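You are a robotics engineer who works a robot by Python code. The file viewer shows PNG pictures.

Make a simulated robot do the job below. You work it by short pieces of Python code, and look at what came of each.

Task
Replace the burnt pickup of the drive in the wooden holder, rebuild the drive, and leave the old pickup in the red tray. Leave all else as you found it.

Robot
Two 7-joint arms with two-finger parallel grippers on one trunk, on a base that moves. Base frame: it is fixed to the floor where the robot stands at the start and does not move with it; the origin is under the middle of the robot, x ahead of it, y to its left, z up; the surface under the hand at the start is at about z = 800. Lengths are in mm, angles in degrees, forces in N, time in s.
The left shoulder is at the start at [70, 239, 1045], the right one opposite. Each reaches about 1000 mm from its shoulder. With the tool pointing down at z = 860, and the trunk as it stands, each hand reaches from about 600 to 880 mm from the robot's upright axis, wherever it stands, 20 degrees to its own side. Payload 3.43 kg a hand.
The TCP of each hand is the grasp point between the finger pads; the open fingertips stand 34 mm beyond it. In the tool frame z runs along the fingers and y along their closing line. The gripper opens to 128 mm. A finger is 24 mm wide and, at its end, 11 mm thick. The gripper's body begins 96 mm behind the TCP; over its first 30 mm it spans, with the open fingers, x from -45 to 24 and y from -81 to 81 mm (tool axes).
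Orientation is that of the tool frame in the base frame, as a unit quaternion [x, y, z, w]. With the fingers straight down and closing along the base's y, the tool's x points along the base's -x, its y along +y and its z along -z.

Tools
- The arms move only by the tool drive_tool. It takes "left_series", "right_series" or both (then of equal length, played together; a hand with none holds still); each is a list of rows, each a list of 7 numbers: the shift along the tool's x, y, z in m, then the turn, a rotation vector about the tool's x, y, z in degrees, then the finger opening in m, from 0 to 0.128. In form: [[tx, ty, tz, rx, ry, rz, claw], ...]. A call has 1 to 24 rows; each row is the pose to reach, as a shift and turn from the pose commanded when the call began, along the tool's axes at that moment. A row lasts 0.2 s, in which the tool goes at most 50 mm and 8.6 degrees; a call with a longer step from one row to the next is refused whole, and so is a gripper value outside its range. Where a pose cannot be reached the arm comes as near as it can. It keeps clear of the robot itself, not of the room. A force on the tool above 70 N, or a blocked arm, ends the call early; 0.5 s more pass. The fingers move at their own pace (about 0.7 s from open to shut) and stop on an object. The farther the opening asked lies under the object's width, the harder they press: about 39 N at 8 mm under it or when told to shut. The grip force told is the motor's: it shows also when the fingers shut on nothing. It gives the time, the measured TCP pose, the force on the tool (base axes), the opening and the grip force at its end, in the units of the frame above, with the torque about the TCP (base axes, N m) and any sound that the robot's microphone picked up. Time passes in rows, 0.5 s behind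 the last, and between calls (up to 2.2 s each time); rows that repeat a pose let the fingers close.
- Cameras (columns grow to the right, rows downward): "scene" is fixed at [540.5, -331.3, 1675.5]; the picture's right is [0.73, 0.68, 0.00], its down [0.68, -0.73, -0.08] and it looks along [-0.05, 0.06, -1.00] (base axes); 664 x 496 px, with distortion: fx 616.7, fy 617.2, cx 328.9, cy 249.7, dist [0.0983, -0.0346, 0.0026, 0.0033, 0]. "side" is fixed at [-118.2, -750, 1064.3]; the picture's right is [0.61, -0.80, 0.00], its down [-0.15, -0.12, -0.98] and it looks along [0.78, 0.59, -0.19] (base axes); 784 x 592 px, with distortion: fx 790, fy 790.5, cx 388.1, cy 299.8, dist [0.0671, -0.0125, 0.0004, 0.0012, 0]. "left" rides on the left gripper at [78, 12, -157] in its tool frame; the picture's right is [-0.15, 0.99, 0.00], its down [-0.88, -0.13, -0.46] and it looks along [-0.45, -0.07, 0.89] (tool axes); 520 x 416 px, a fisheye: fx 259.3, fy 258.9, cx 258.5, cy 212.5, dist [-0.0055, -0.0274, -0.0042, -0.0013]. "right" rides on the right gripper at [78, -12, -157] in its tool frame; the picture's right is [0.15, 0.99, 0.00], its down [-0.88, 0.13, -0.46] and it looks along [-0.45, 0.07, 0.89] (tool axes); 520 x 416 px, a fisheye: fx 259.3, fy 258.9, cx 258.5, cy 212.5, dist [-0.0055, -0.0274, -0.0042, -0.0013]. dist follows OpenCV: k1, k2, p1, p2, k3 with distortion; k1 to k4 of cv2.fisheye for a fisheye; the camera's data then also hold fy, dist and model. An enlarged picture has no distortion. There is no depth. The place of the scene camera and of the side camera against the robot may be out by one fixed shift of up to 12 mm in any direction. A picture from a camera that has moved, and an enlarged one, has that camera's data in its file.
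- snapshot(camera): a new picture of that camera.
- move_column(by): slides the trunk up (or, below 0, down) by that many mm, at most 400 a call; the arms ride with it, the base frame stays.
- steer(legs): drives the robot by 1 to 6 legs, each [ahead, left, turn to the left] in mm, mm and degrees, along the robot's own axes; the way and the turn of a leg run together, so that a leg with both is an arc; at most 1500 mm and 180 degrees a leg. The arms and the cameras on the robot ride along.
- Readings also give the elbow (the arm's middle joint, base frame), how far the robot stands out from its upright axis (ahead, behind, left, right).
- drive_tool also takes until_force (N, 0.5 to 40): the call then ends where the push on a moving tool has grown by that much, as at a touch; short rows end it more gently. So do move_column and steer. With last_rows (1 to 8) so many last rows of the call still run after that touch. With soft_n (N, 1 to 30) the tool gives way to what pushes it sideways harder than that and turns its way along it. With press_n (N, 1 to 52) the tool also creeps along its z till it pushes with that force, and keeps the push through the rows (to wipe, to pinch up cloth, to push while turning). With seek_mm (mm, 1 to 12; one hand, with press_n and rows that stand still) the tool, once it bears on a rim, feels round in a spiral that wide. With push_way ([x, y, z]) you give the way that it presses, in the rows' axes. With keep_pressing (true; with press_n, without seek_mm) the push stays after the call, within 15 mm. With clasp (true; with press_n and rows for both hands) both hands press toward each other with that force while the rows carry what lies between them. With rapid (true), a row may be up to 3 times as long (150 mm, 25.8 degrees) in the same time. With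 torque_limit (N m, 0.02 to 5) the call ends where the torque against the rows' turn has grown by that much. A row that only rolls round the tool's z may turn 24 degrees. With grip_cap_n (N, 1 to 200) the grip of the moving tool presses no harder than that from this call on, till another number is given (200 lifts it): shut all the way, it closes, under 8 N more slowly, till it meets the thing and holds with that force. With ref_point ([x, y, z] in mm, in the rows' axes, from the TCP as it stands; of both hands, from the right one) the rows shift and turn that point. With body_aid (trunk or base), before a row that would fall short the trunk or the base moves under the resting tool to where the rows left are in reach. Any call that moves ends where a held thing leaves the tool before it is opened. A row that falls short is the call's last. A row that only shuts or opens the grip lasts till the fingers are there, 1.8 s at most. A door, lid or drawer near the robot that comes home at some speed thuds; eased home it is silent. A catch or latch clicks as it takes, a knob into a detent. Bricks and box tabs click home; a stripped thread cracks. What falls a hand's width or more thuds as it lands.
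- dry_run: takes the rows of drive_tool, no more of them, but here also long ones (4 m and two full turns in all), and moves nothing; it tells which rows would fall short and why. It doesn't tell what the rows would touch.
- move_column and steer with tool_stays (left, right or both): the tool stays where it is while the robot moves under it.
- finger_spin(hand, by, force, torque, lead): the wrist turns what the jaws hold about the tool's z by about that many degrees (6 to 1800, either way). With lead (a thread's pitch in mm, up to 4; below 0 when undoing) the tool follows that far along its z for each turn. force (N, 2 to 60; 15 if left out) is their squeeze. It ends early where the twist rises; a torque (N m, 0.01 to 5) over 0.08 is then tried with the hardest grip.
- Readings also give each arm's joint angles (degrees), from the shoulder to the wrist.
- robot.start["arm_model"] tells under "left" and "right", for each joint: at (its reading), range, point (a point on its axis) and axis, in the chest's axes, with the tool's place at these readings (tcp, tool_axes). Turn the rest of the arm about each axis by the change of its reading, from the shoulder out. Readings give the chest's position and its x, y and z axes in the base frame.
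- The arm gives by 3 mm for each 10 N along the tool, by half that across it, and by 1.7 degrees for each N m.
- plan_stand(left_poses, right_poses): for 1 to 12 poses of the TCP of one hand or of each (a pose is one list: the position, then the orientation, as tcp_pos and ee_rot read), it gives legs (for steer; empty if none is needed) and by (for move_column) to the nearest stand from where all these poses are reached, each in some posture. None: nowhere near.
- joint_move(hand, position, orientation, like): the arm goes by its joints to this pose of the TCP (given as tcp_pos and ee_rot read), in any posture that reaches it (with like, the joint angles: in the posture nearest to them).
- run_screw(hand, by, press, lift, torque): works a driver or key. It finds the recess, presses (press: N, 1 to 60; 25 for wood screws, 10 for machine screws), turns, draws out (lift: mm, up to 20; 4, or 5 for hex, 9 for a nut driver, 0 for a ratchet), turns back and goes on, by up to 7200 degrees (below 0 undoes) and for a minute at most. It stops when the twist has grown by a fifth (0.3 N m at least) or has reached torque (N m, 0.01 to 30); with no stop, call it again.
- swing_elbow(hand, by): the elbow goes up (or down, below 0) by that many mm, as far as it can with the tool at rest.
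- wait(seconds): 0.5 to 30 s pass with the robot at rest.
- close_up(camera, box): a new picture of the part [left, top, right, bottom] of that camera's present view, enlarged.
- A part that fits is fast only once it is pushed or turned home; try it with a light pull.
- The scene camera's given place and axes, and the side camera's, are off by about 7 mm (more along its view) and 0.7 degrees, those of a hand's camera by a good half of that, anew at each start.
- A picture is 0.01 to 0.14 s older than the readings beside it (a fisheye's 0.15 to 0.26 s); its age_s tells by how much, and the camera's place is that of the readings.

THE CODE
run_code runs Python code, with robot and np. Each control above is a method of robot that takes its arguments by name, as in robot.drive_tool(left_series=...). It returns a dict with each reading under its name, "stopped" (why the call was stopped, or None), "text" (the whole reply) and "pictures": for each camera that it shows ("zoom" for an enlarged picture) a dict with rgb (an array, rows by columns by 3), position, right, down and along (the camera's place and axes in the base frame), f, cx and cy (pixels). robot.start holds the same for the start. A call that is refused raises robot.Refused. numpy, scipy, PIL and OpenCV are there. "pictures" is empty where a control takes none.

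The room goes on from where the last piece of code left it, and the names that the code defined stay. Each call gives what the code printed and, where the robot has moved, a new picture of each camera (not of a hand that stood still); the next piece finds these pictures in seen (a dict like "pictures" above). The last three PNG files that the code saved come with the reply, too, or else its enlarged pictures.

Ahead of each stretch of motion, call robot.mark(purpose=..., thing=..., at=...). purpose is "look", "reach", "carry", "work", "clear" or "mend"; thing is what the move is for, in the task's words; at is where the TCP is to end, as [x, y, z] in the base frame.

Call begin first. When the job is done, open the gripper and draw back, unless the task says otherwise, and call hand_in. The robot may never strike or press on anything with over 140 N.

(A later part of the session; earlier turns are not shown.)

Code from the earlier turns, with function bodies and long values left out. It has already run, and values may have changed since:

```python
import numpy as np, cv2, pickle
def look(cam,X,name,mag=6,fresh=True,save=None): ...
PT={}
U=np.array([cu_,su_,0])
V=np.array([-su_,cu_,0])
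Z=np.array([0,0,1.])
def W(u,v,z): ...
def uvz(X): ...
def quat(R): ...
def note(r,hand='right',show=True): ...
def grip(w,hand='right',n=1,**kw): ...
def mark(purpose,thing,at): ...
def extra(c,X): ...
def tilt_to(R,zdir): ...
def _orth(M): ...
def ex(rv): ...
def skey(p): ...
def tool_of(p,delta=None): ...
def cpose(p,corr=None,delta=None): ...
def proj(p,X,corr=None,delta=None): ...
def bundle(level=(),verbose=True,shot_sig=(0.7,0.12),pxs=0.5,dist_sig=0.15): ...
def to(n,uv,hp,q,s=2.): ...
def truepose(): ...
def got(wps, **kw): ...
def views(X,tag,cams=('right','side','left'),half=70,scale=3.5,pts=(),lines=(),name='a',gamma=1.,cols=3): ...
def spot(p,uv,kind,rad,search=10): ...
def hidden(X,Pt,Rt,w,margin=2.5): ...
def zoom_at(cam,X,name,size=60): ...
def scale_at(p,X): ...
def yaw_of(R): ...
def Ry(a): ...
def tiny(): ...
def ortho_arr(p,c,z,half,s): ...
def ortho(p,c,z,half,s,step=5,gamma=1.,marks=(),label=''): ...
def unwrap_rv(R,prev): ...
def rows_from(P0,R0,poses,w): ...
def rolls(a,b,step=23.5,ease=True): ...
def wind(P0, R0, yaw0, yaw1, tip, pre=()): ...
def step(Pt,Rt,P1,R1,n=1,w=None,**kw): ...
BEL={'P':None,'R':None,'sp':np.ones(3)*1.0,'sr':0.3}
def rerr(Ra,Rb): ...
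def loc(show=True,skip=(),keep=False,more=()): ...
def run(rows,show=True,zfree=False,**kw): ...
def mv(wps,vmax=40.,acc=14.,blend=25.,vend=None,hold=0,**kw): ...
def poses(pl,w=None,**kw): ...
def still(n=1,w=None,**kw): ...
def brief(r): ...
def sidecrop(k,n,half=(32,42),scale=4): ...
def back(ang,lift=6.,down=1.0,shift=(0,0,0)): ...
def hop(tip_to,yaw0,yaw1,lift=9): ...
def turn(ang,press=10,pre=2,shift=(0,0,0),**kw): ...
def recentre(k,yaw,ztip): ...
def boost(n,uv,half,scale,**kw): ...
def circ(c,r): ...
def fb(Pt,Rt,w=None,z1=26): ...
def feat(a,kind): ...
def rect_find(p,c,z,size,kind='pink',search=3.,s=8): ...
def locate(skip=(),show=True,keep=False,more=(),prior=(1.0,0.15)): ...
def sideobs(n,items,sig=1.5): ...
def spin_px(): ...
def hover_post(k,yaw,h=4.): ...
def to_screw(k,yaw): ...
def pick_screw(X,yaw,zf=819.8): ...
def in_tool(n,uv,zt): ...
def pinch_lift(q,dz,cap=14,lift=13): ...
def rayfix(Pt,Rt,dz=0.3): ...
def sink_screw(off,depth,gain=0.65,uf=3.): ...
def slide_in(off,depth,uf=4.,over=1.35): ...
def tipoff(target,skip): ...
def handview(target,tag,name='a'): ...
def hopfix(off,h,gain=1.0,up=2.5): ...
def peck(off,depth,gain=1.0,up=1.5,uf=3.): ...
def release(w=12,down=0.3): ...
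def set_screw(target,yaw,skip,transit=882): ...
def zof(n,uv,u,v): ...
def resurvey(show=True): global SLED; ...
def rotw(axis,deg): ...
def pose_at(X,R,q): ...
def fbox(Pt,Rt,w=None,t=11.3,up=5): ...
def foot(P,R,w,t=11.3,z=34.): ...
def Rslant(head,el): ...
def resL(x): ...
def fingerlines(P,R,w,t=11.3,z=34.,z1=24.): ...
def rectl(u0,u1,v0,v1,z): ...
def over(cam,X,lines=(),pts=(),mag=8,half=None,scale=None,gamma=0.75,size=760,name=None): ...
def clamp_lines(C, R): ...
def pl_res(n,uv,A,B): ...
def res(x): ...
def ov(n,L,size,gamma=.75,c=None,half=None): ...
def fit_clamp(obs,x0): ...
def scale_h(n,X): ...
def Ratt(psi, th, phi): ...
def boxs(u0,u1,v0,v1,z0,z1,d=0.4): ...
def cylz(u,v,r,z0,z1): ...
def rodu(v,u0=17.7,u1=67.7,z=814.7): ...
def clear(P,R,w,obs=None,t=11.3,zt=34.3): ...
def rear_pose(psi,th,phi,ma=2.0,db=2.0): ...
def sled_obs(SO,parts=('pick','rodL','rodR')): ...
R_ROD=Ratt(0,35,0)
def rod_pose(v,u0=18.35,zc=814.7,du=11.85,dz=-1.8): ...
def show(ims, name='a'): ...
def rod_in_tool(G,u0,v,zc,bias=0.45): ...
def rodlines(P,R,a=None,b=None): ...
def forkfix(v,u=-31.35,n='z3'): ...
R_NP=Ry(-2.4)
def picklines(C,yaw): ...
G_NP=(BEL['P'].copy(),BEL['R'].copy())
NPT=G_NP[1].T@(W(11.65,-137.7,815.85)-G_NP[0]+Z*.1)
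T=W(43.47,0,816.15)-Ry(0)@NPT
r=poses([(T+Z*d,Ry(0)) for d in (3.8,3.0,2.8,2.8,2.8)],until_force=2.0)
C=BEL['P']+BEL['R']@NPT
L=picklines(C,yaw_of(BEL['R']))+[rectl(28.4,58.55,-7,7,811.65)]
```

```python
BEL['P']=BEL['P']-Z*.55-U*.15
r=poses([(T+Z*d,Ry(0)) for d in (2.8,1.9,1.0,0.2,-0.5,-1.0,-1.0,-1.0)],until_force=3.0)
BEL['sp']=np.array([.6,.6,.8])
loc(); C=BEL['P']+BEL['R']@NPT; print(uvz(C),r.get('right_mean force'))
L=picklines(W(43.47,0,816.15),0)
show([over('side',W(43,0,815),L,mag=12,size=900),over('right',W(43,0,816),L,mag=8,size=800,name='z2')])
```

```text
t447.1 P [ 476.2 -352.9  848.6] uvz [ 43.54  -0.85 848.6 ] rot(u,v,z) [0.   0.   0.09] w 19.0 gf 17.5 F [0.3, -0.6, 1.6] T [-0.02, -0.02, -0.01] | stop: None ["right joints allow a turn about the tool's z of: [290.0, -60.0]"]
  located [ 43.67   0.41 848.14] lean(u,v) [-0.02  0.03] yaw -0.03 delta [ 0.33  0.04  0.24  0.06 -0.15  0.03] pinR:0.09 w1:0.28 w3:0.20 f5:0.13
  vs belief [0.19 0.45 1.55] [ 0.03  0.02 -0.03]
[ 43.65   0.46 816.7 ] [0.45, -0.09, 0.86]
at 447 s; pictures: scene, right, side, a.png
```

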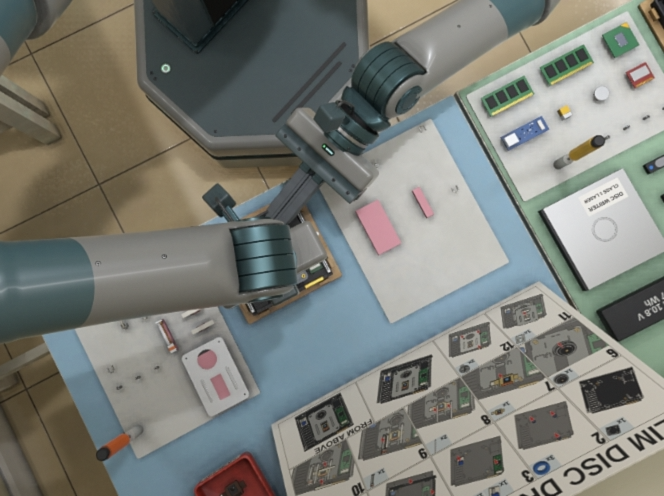

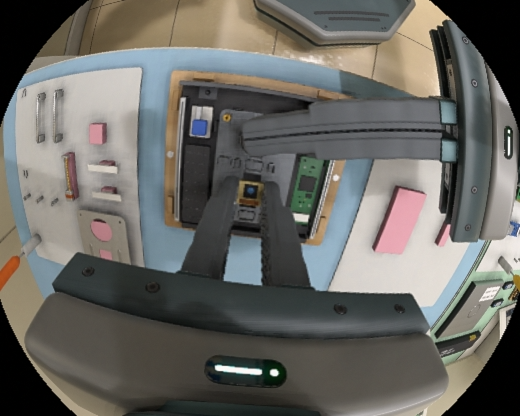

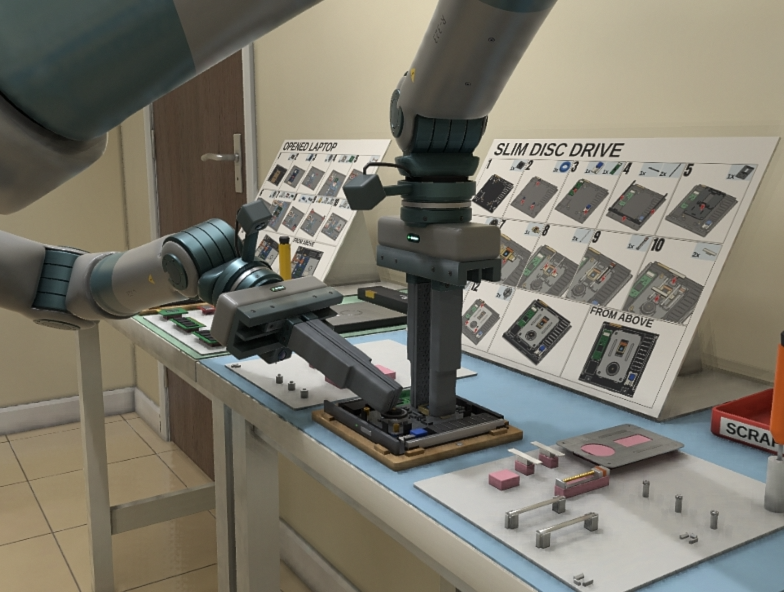

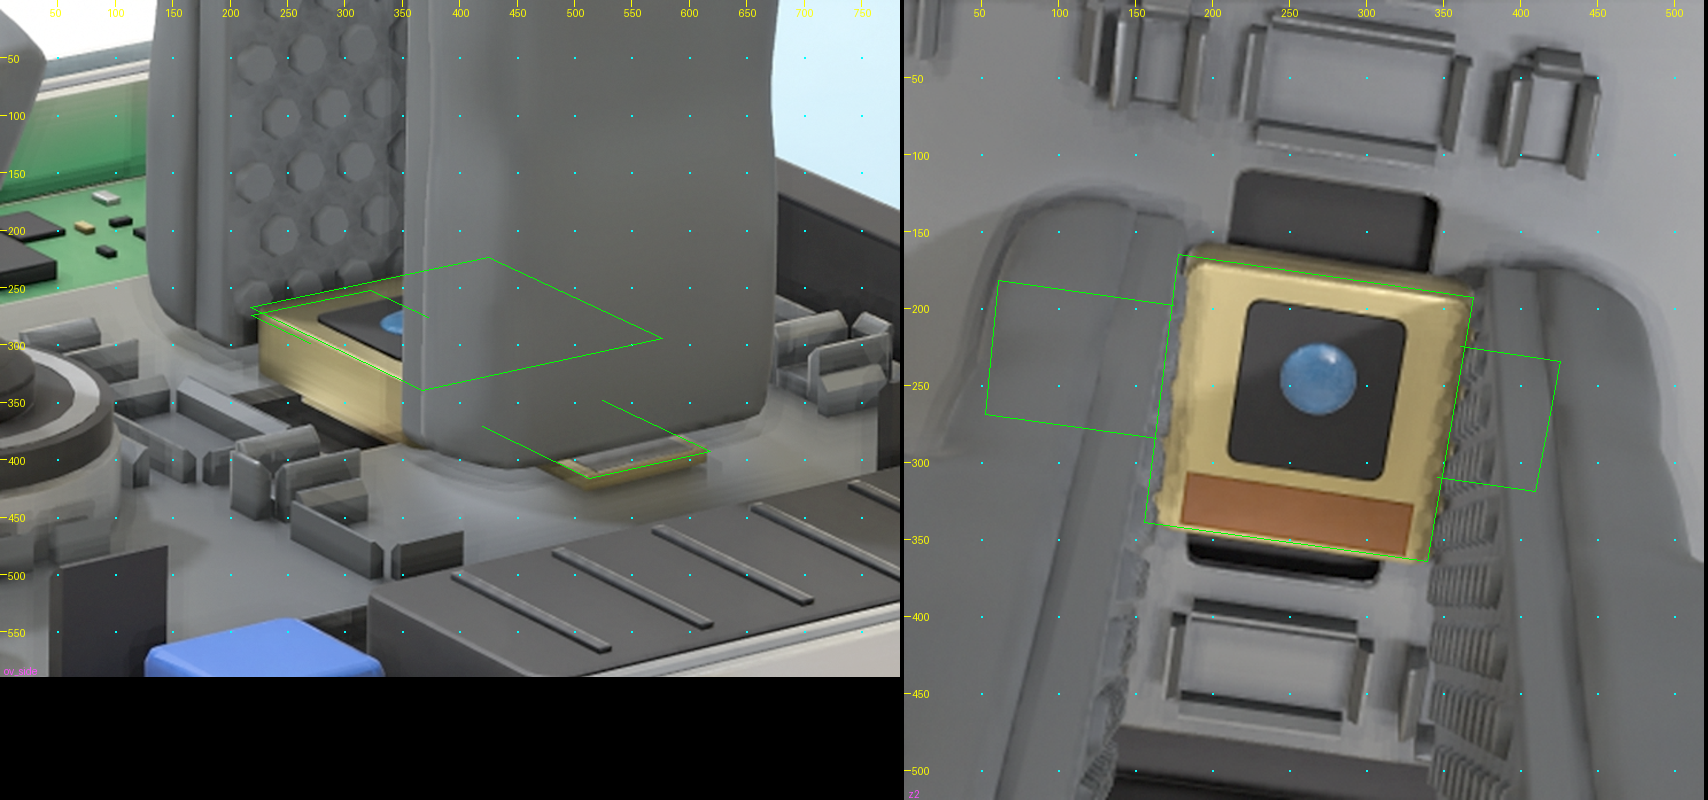

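```python
mark('clear','new pickup',BEL['P'])
d=BEL['R'].T@(-V*.45-U*.1+Z*.3)/1000
r=run([[*map(float,d),0,0,0,0.015]]*2+[[*map(float,d),0,0,0,0.027]]*2)
BEL['P']=W(43.55,0.0,847.3)
# a central grip on the rod would meet the pickup, so the same corner grip as before
T=rod_pose(-195.15,-34.35,811.2)
mark('reach','left guide rod',T)
r=mv([(BEL['P']+Z*24,Ry(0),27),(T+Z*25+V*18+U*4,R_ROD,8),(T+Z*6.5,R_ROD,8)],blend=[14,14],hold=3)
loc()
L=fingerlines(BEL['P'],BEL['R'],r['right_grip_width'])
show([over('side',W(-20,-195,816),L,mag=8,size=1100,name='z1'),forkfix(-225.0)])
resurvey(); look('scene',W(40,0,815),'s1',9)
ortho('s1',(42,0),816.15,(30,30),13,step=2,gamma=.8).save('b.png')
```

```text
t448.2 P [ 475.9 -352.4  848.7] uvz [ 43.09  -0.49 848.7 ] rot(u,v,z) [0.09 0.13 0.09] w 27.2 gf 0.1 F [-0.7, -1.6, 0.5] T [-0.04, -0.03, 0.0] | stop: None ["right joints allow a turn about the tool's z of: [290.0, -60.0]"]
t451.6 P [ 357.1 -517.   852.8] uvz [ -11.81 -195.92  852.8 ] rot(u,v,z) [ 0.32 34.82 -0.15] w 8.7 gf 0.0 F [0.5, -0.2, -0.5] T [0.0, 0.02, 0.01] | stop: None ["right joints allow a turn about the tool's z of: [350.0, -30.0]"]
  located [ -12.37 -195.74  850.75] lean(u,v) [-32.83   0.13] yaw -0.09 delta [ 1.15 -0.45  0.1   0.06 -0.08 -0.02] w1:0.02
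  vs belief [ 0.46 -0.59  0.11] [ 0.09 -0.05 -0.09]
survey bC +0.02 +0.00 | w1 +0.01 +0.01 | w2 +0.01 +0.00 | w3 +0.01 +0.02 SLED [-0.29  0.29]
at 452 s; pictures: scene, right, side, a.png, b.png
```

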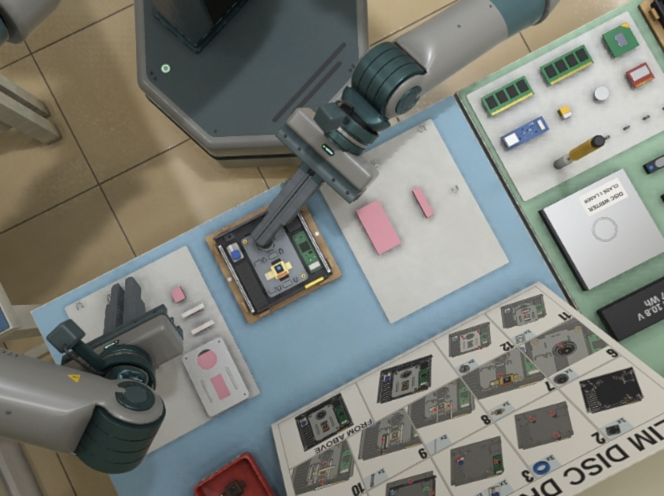

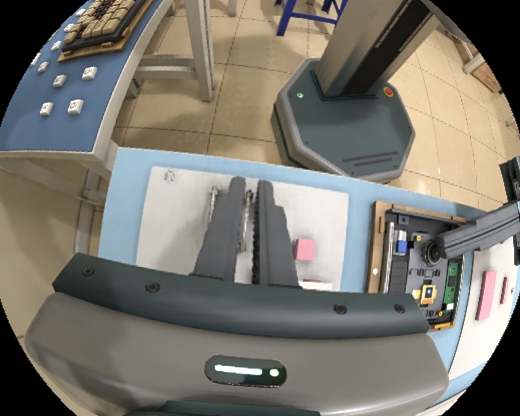

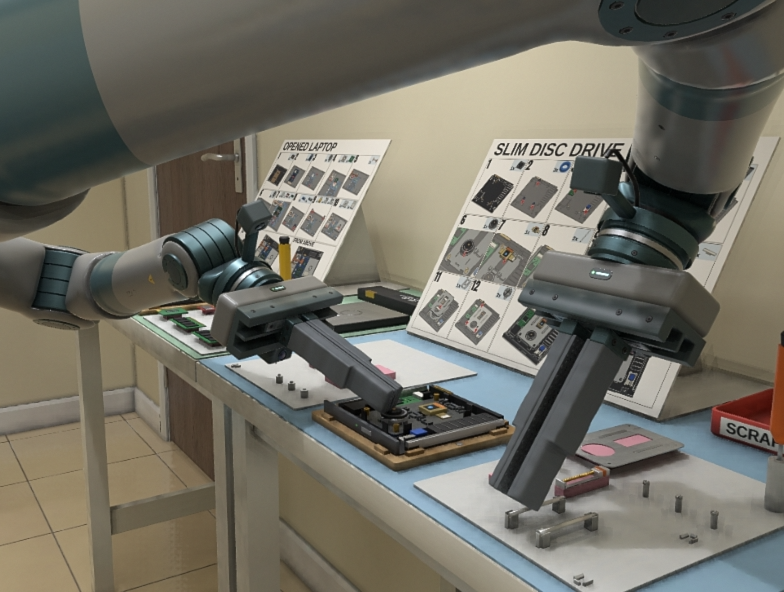

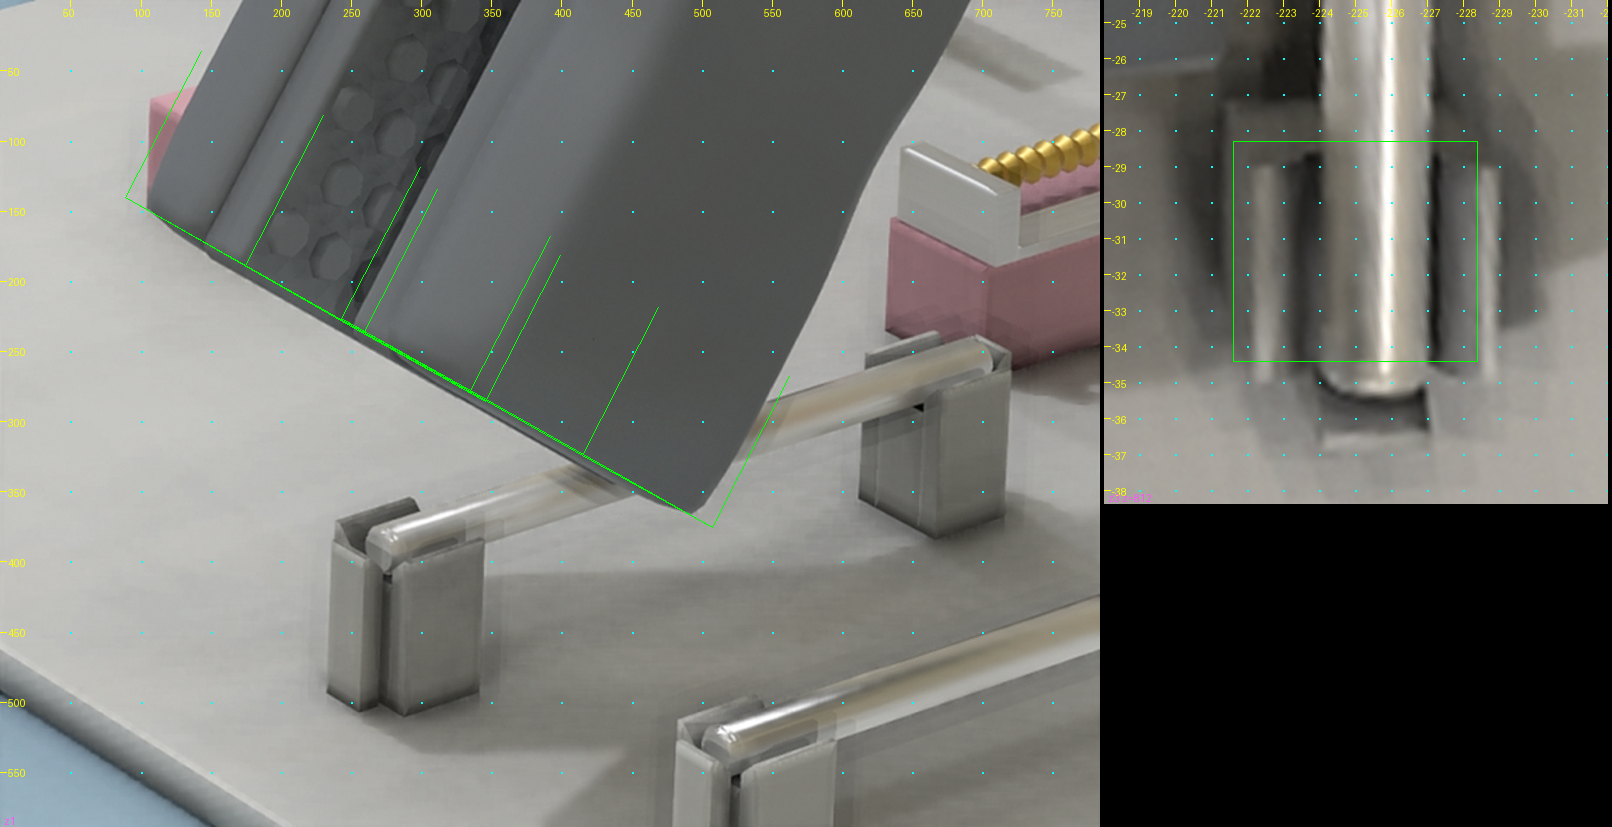

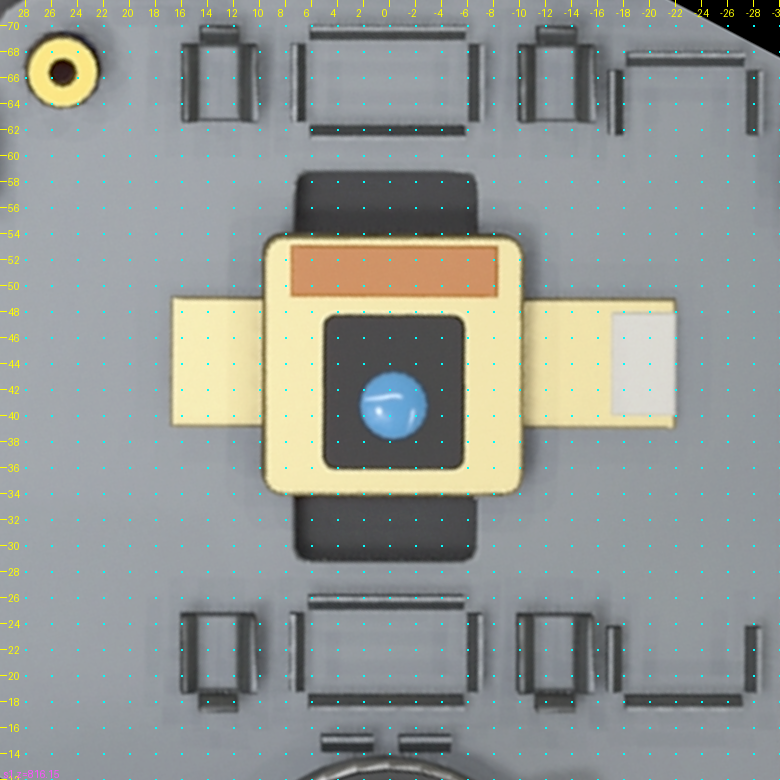

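```python
SO=np.array([0.6,0.05])
BEL['P']=BEL['P']+U*.35+V*.55-Z*.5
T=rod_pose(-195.15,-34.35,811.2,du=12.05,dz=-1.7)
r=poses([(T+Z*d,R_ROD) for d in (4.8,3.2,1.9,0.9,0.2,0,0,0)],until_force=2.5)
print(r.get('right_mean force'))
L=fingerlines(BEL['P'],BEL['R'],r['right_grip_width'])
im=forkfix(-225.0)
show([over('side',W(-20,-195,812),L,mag=8,size=1100,name='z1'),im,over('right',W(-28,-195,811),[rectl(-34.35,15.65,-196.65,-193.65,811.2)]+L,mag=8,size=500)])
```

```text
t453.4 P [ 354.3 -516.6  843.8] uvz [ -14.57 -196.51  843.8 ] rot(u,v,z) [ 0.32 34.82 -0.15] w 8.7 gf 0.0 F [0.0, 0.6, 0.3] T [0.0, 0.0, 0.02] | stop: None ["right joints allow a turn about the tool's z of: [350.0, -30.0]"]
[0.29, -0.49, -0.81]
at 453 s; pictures: scene, right, side, a.png
```

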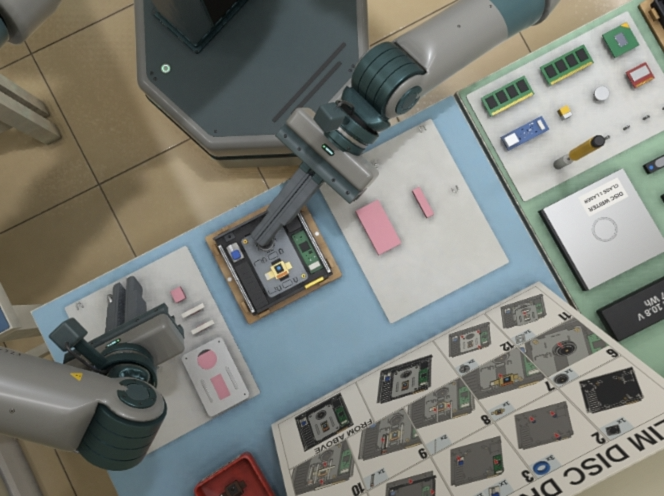

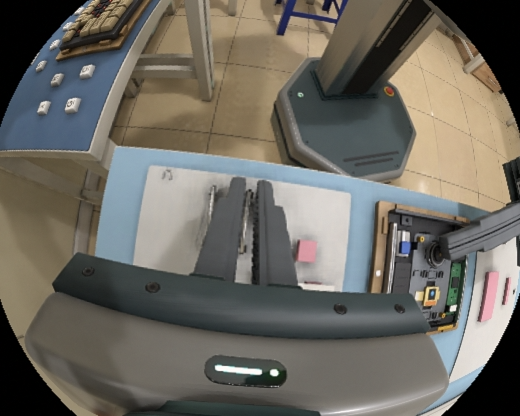

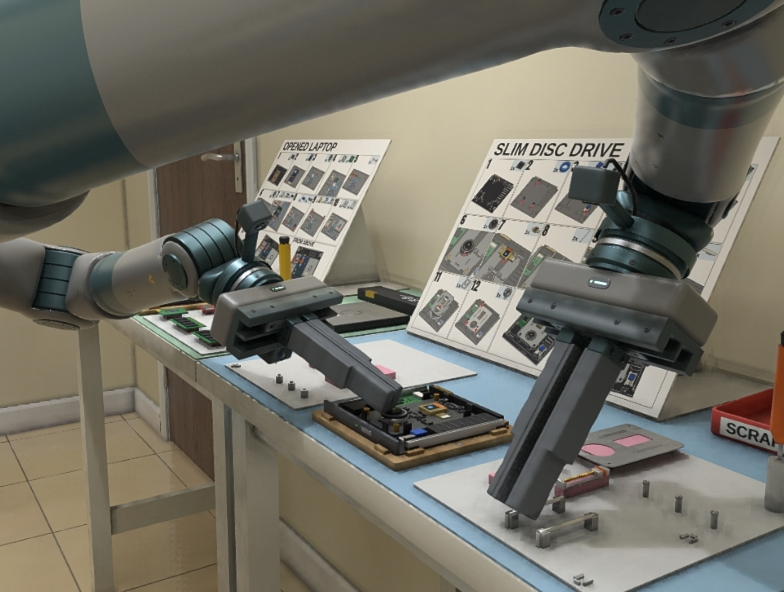

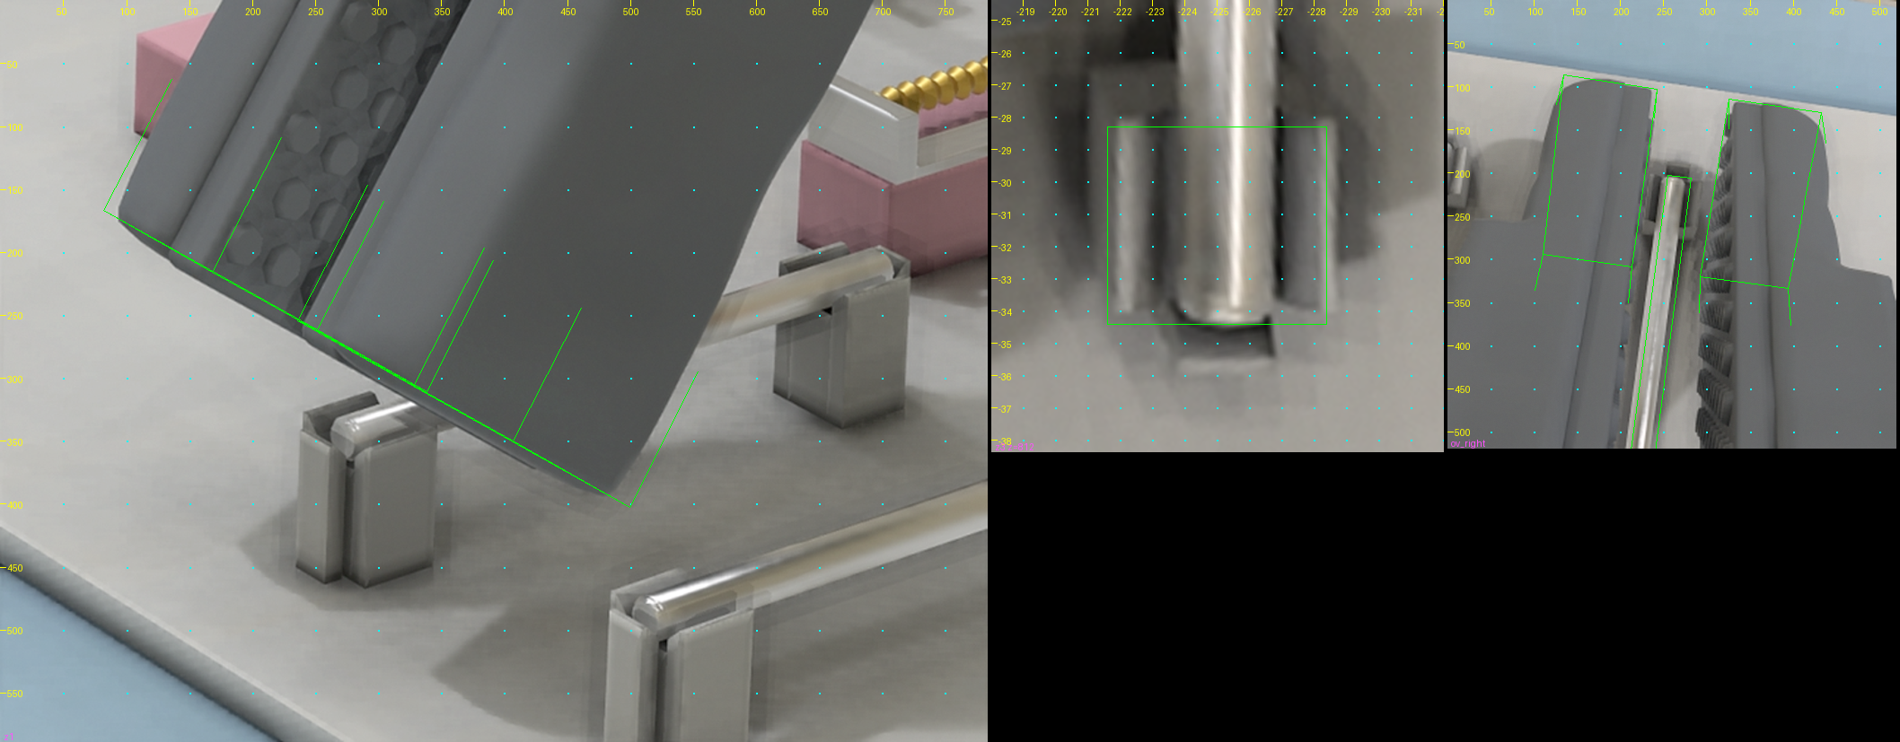

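```python
BEL['P']=BEL['P']-U*.3+V*.25-Z*.2
r=still(2,w=0,grip_cap_n=20)
RA,RB=rod_in_tool((BEL['P'],BEL['R']),-34.35,-195.15,811.2,bias=0); RA[1]=RB[1]=0; print(RA,RB)
assert 1.2<r['right_grip_width']<3.5
T=W(18.6,13.05,814.7)-R_ROD@RA; print(uvz(T),{k:x for k,x in clear(T,R_ROD,7,sled_obs(SO+[0,0],('pick',))).items() if x<3})
mark('carry','left guide rod',T)
r=mv([(BEL['P']+Z*26,R_ROD,None),(T+Z*24-V*24+U*8,R_ROD,None),(T+Z*6.5,R_ROD,None)],blend=[14,14],hold=3)
PT['f6']=W(8.5,-140.3,809.65)
loc(show=2); print(uvz(BEL['P']+BEL['R']@RA),uvz(BEL['P']+BEL['R']@RB),r['left_ft_force'])
L=rodlines(BEL['P'],BEL['R'])
def fork_marks(SO,z=815.6): return [[(SO[0]+u0,SO[1]+v+a),(SO[0]+u0+6.1,SO[1]+v+a)] for u0 in(18,62) for v in(13,-13) for a in(-2.95,2.95)]
look('right',W(22,-10,815),'z3',8)
show([over('side',W(42,13,820),L,mag=8,size=1100,name='z1'),ortho('z3',(21,-12),815.6,(8,10),30,step=1,marks=fork_marks(SO),gamma=.8)])
```

```text
t454.4 P [ 354.2 -516.2  843.5] uvz [ -14.8  -196.17  843.5 ] rot(u,v,z) [ 0.05 34.99 -0.15] w 2.2 gf 20.2 F [0.0, -0.2, 0.2] T [-0.02, -0.03, 0.0] | stop: None ["right joints allow a turn about the tool's z of: [350.0, -30.0]"]
[-1.29  0.   39.18] [-42.24   0.    10.5 ]
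[ 40.02  13.05 847.53] {'forks': 0.85, 'sock': 0.54, 'sled': 1.0, 'pick': 0.65}
t456.9 P [ 477.  -336.5  855.5] uvz [ 38.65  14.82 855.5 ] rot(u,v,z) [ 0.03 35.1  -0.15] w 2.2 gf 20.6 F [0.1, 0.1, -0.1] T [-0.02, -0.02, 0.03] | stop: None ["right joints allow a turn about the tool's z of: [320.0, -40.0]"]
  located [ 39.55  13.56 854.47] lean(u,v) [-32.92   0.04] yaw -0.08 delta [ 1.18 -0.36 -0.24  0.05 -0.07 -0.  ] pinR:0.01
  vs belief [-0.47  0.51  0.44] [-0.01  0.07 -0.08]
[ 18.08  13.59 821.67] [ 68.08  13.51 821.6 ] [-0.8, 1.2, 19.0]
at 457 s; pictures: scene, right, side, a.png
```

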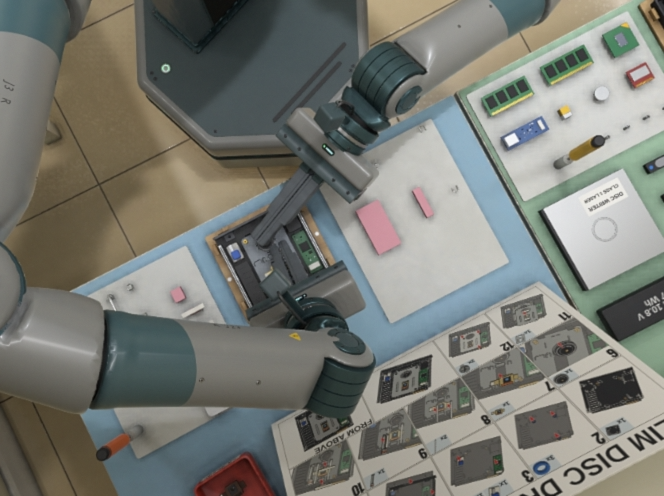

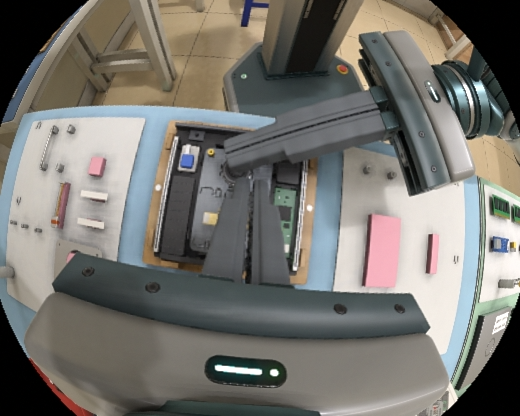

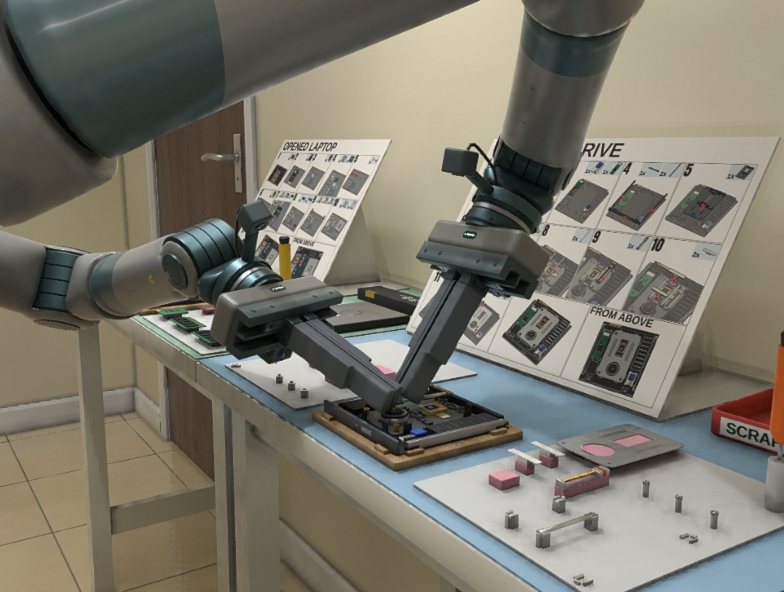

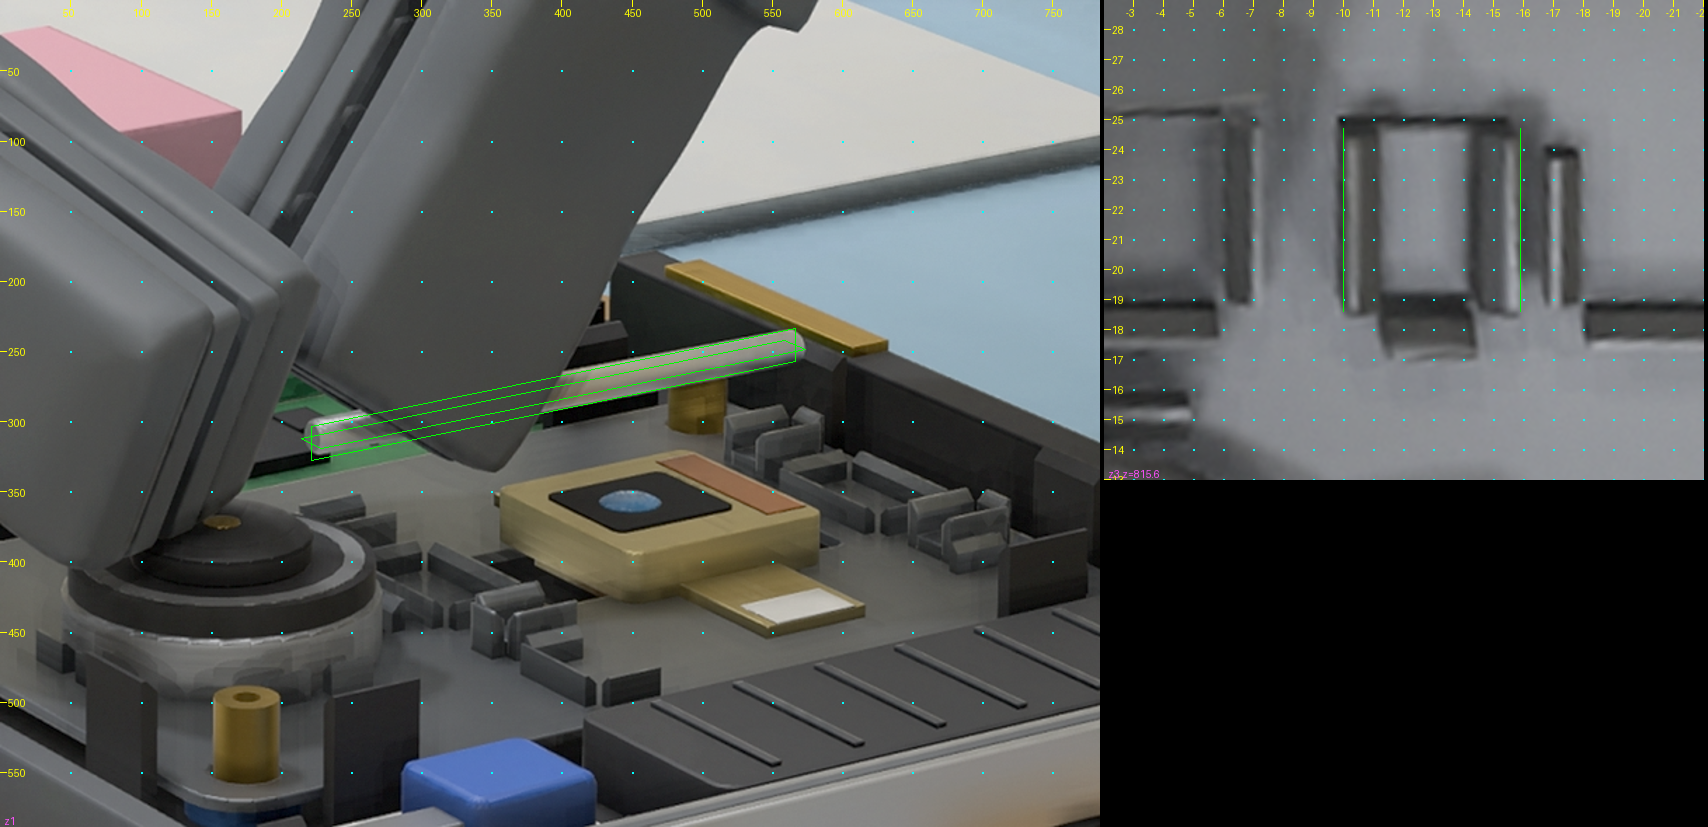

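```python
BEL['P']=BEL['P']+U*.25-V*.05+Z*.1
r=poses([(T+Z*d,R_ROD) for d in (5.6,3.9,2.4,1.2,0.4,0.0,0.0,0.0)],until_force=2.5)
BEL['sp']=np.array([.6,.6,.4])
loc(); print(uvz(BEL['P']+BEL['R']@RA),uvz(BEL['P']+BEL['R']@RB),r.get('right_mean force'))
L=rodlines(W(18.6,13.05,814.7)-R_ROD@RA,R_ROD)
look('right',W(22,-10,815),'z3',8)
show([over('side',W(43,13,816),L,mag=11,size=1200,name='z1'),ortho('z3',(21,-12),815.6,(8,10),30,step=1,marks=fork_marks(SO),gamma=.8)])
```

```text
t459.0 P [ 477.2 -338.5  848.9] uvz [ 39.53  13.01 848.9 ] rot(u,v,z) [ 0.05 34.99 -0.15] w 2.2 gf 20.4 F [0.0, -0.4, -0.2] T [0.0, -0.02, 0.02] | stop: stopped in row 8 (right hand): the force on the tool changed by as much as was asked; the commanded pose now lies on the row's line, as far along as the tool got ["right joints allow a turn about the tool's z of: [320.0, -40.0]", "stopped in row 8 (right hand): the force on the tool changed by as much as was asked; the commanded pose now lies on the row's line, as far along as the tool got"]
  located [ 40.09  12.97 848.82] lean(u,v) [-32.89   0.02] yaw -0.04 delta [ 0.05  0.18 -1.4  -0.   -0.25 -0.08] pinR:0.01
  vs belief [ 0.06 -0.08 -0.08] [-0.01  0.03 -0.04]
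[ 18.65  12.98 815.99] [ 68.64  12.94 815.97] [-0.32, 1.23, 3.16]
at 459 s; pictures: scene, right, side, a.png
```

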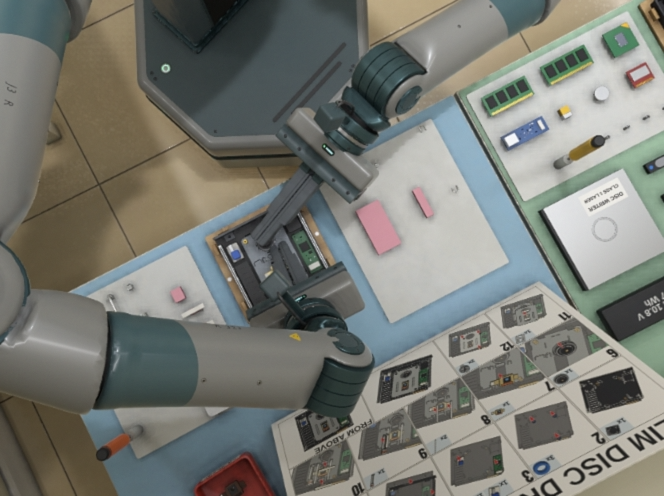

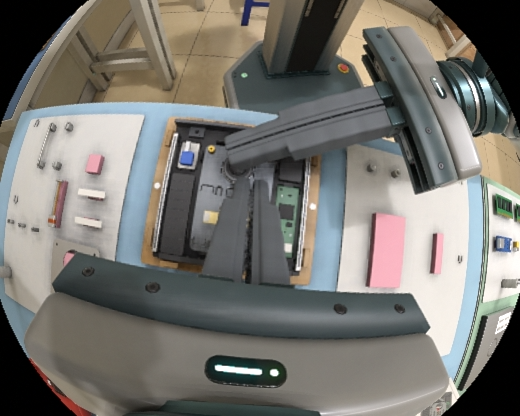

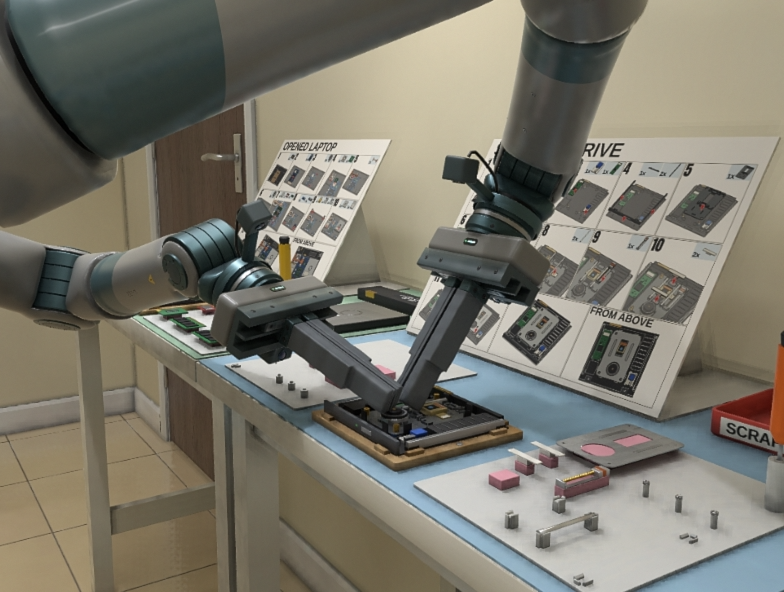

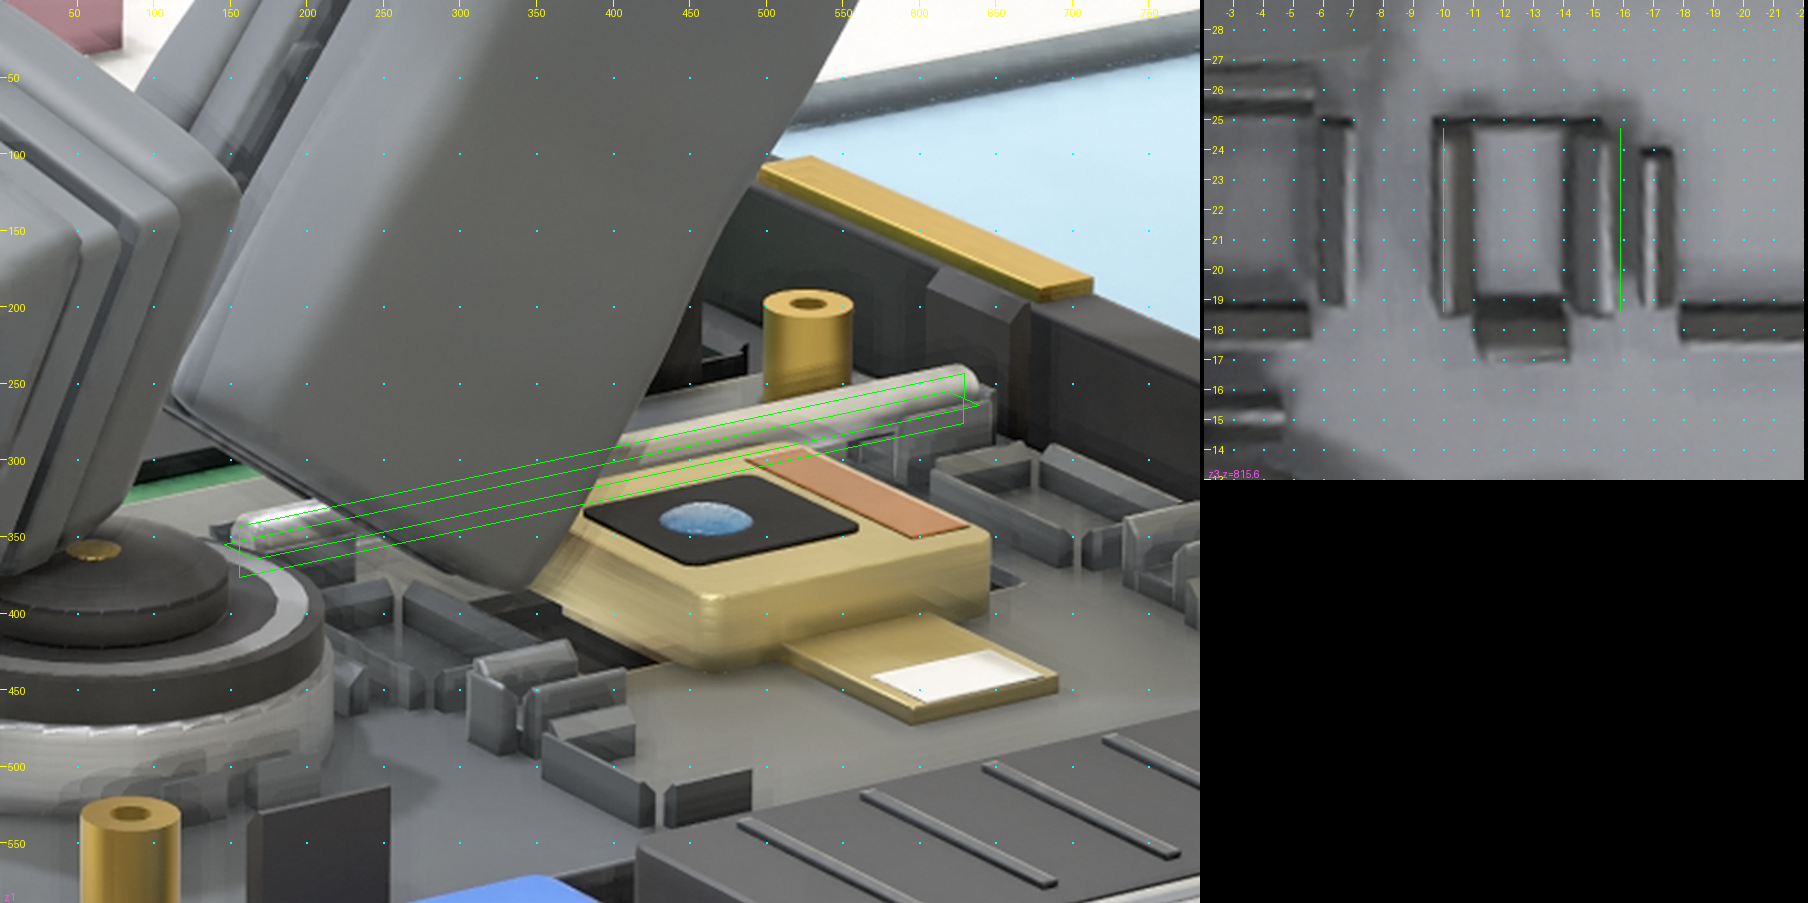

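```python
mark('clear','left guide rod',BEL['P'])
d=BEL['R'].T@(V*.35-Z*.5)/1000
r=run([[*map(float,d),0,0,0,0.0]]*2+[[*map(float,d),0,0,0,0.0065]]*3)
print(r.get('right_mean force'))
loc()
L=rodlines(W(18.6,13.05,814.7)-R_ROD@RA,R_ROD)
show([over('side',W(43,13,816),L,mag=11,size=1200,name='z1'),over('right',W(43,13,815),[L[0]],mag=4.5,size=700)])
```

```text
t460.2 P [ 477.1 -338.2  848.2] uvz [ 39.33  13.26 848.2 ] rot(u,v,z) [ 0.13 35.26 -0.17] w 6.3 gf 0.3 F [1.4, 0.2, 0.6] T [0.03, 0.0, -0.05] | stop: None ["right joints allow a turn about the tool's z of: [320.0, -40.0]"]
[-0.08, 0.03, 0.29]
  located [ 40.08  13.15 848.3 ] lean(u,v) [-32.95   0.04] yaw -0.07 delta [ 1.36 -0.66 -2.09  0.12 -0.24  0.02] pinR:0.04
  vs belief [-0.   -0.17 -0.02] [ 0.    0.08 -0.03]
at 460 s; pictures: scene, right, side, a.png
```

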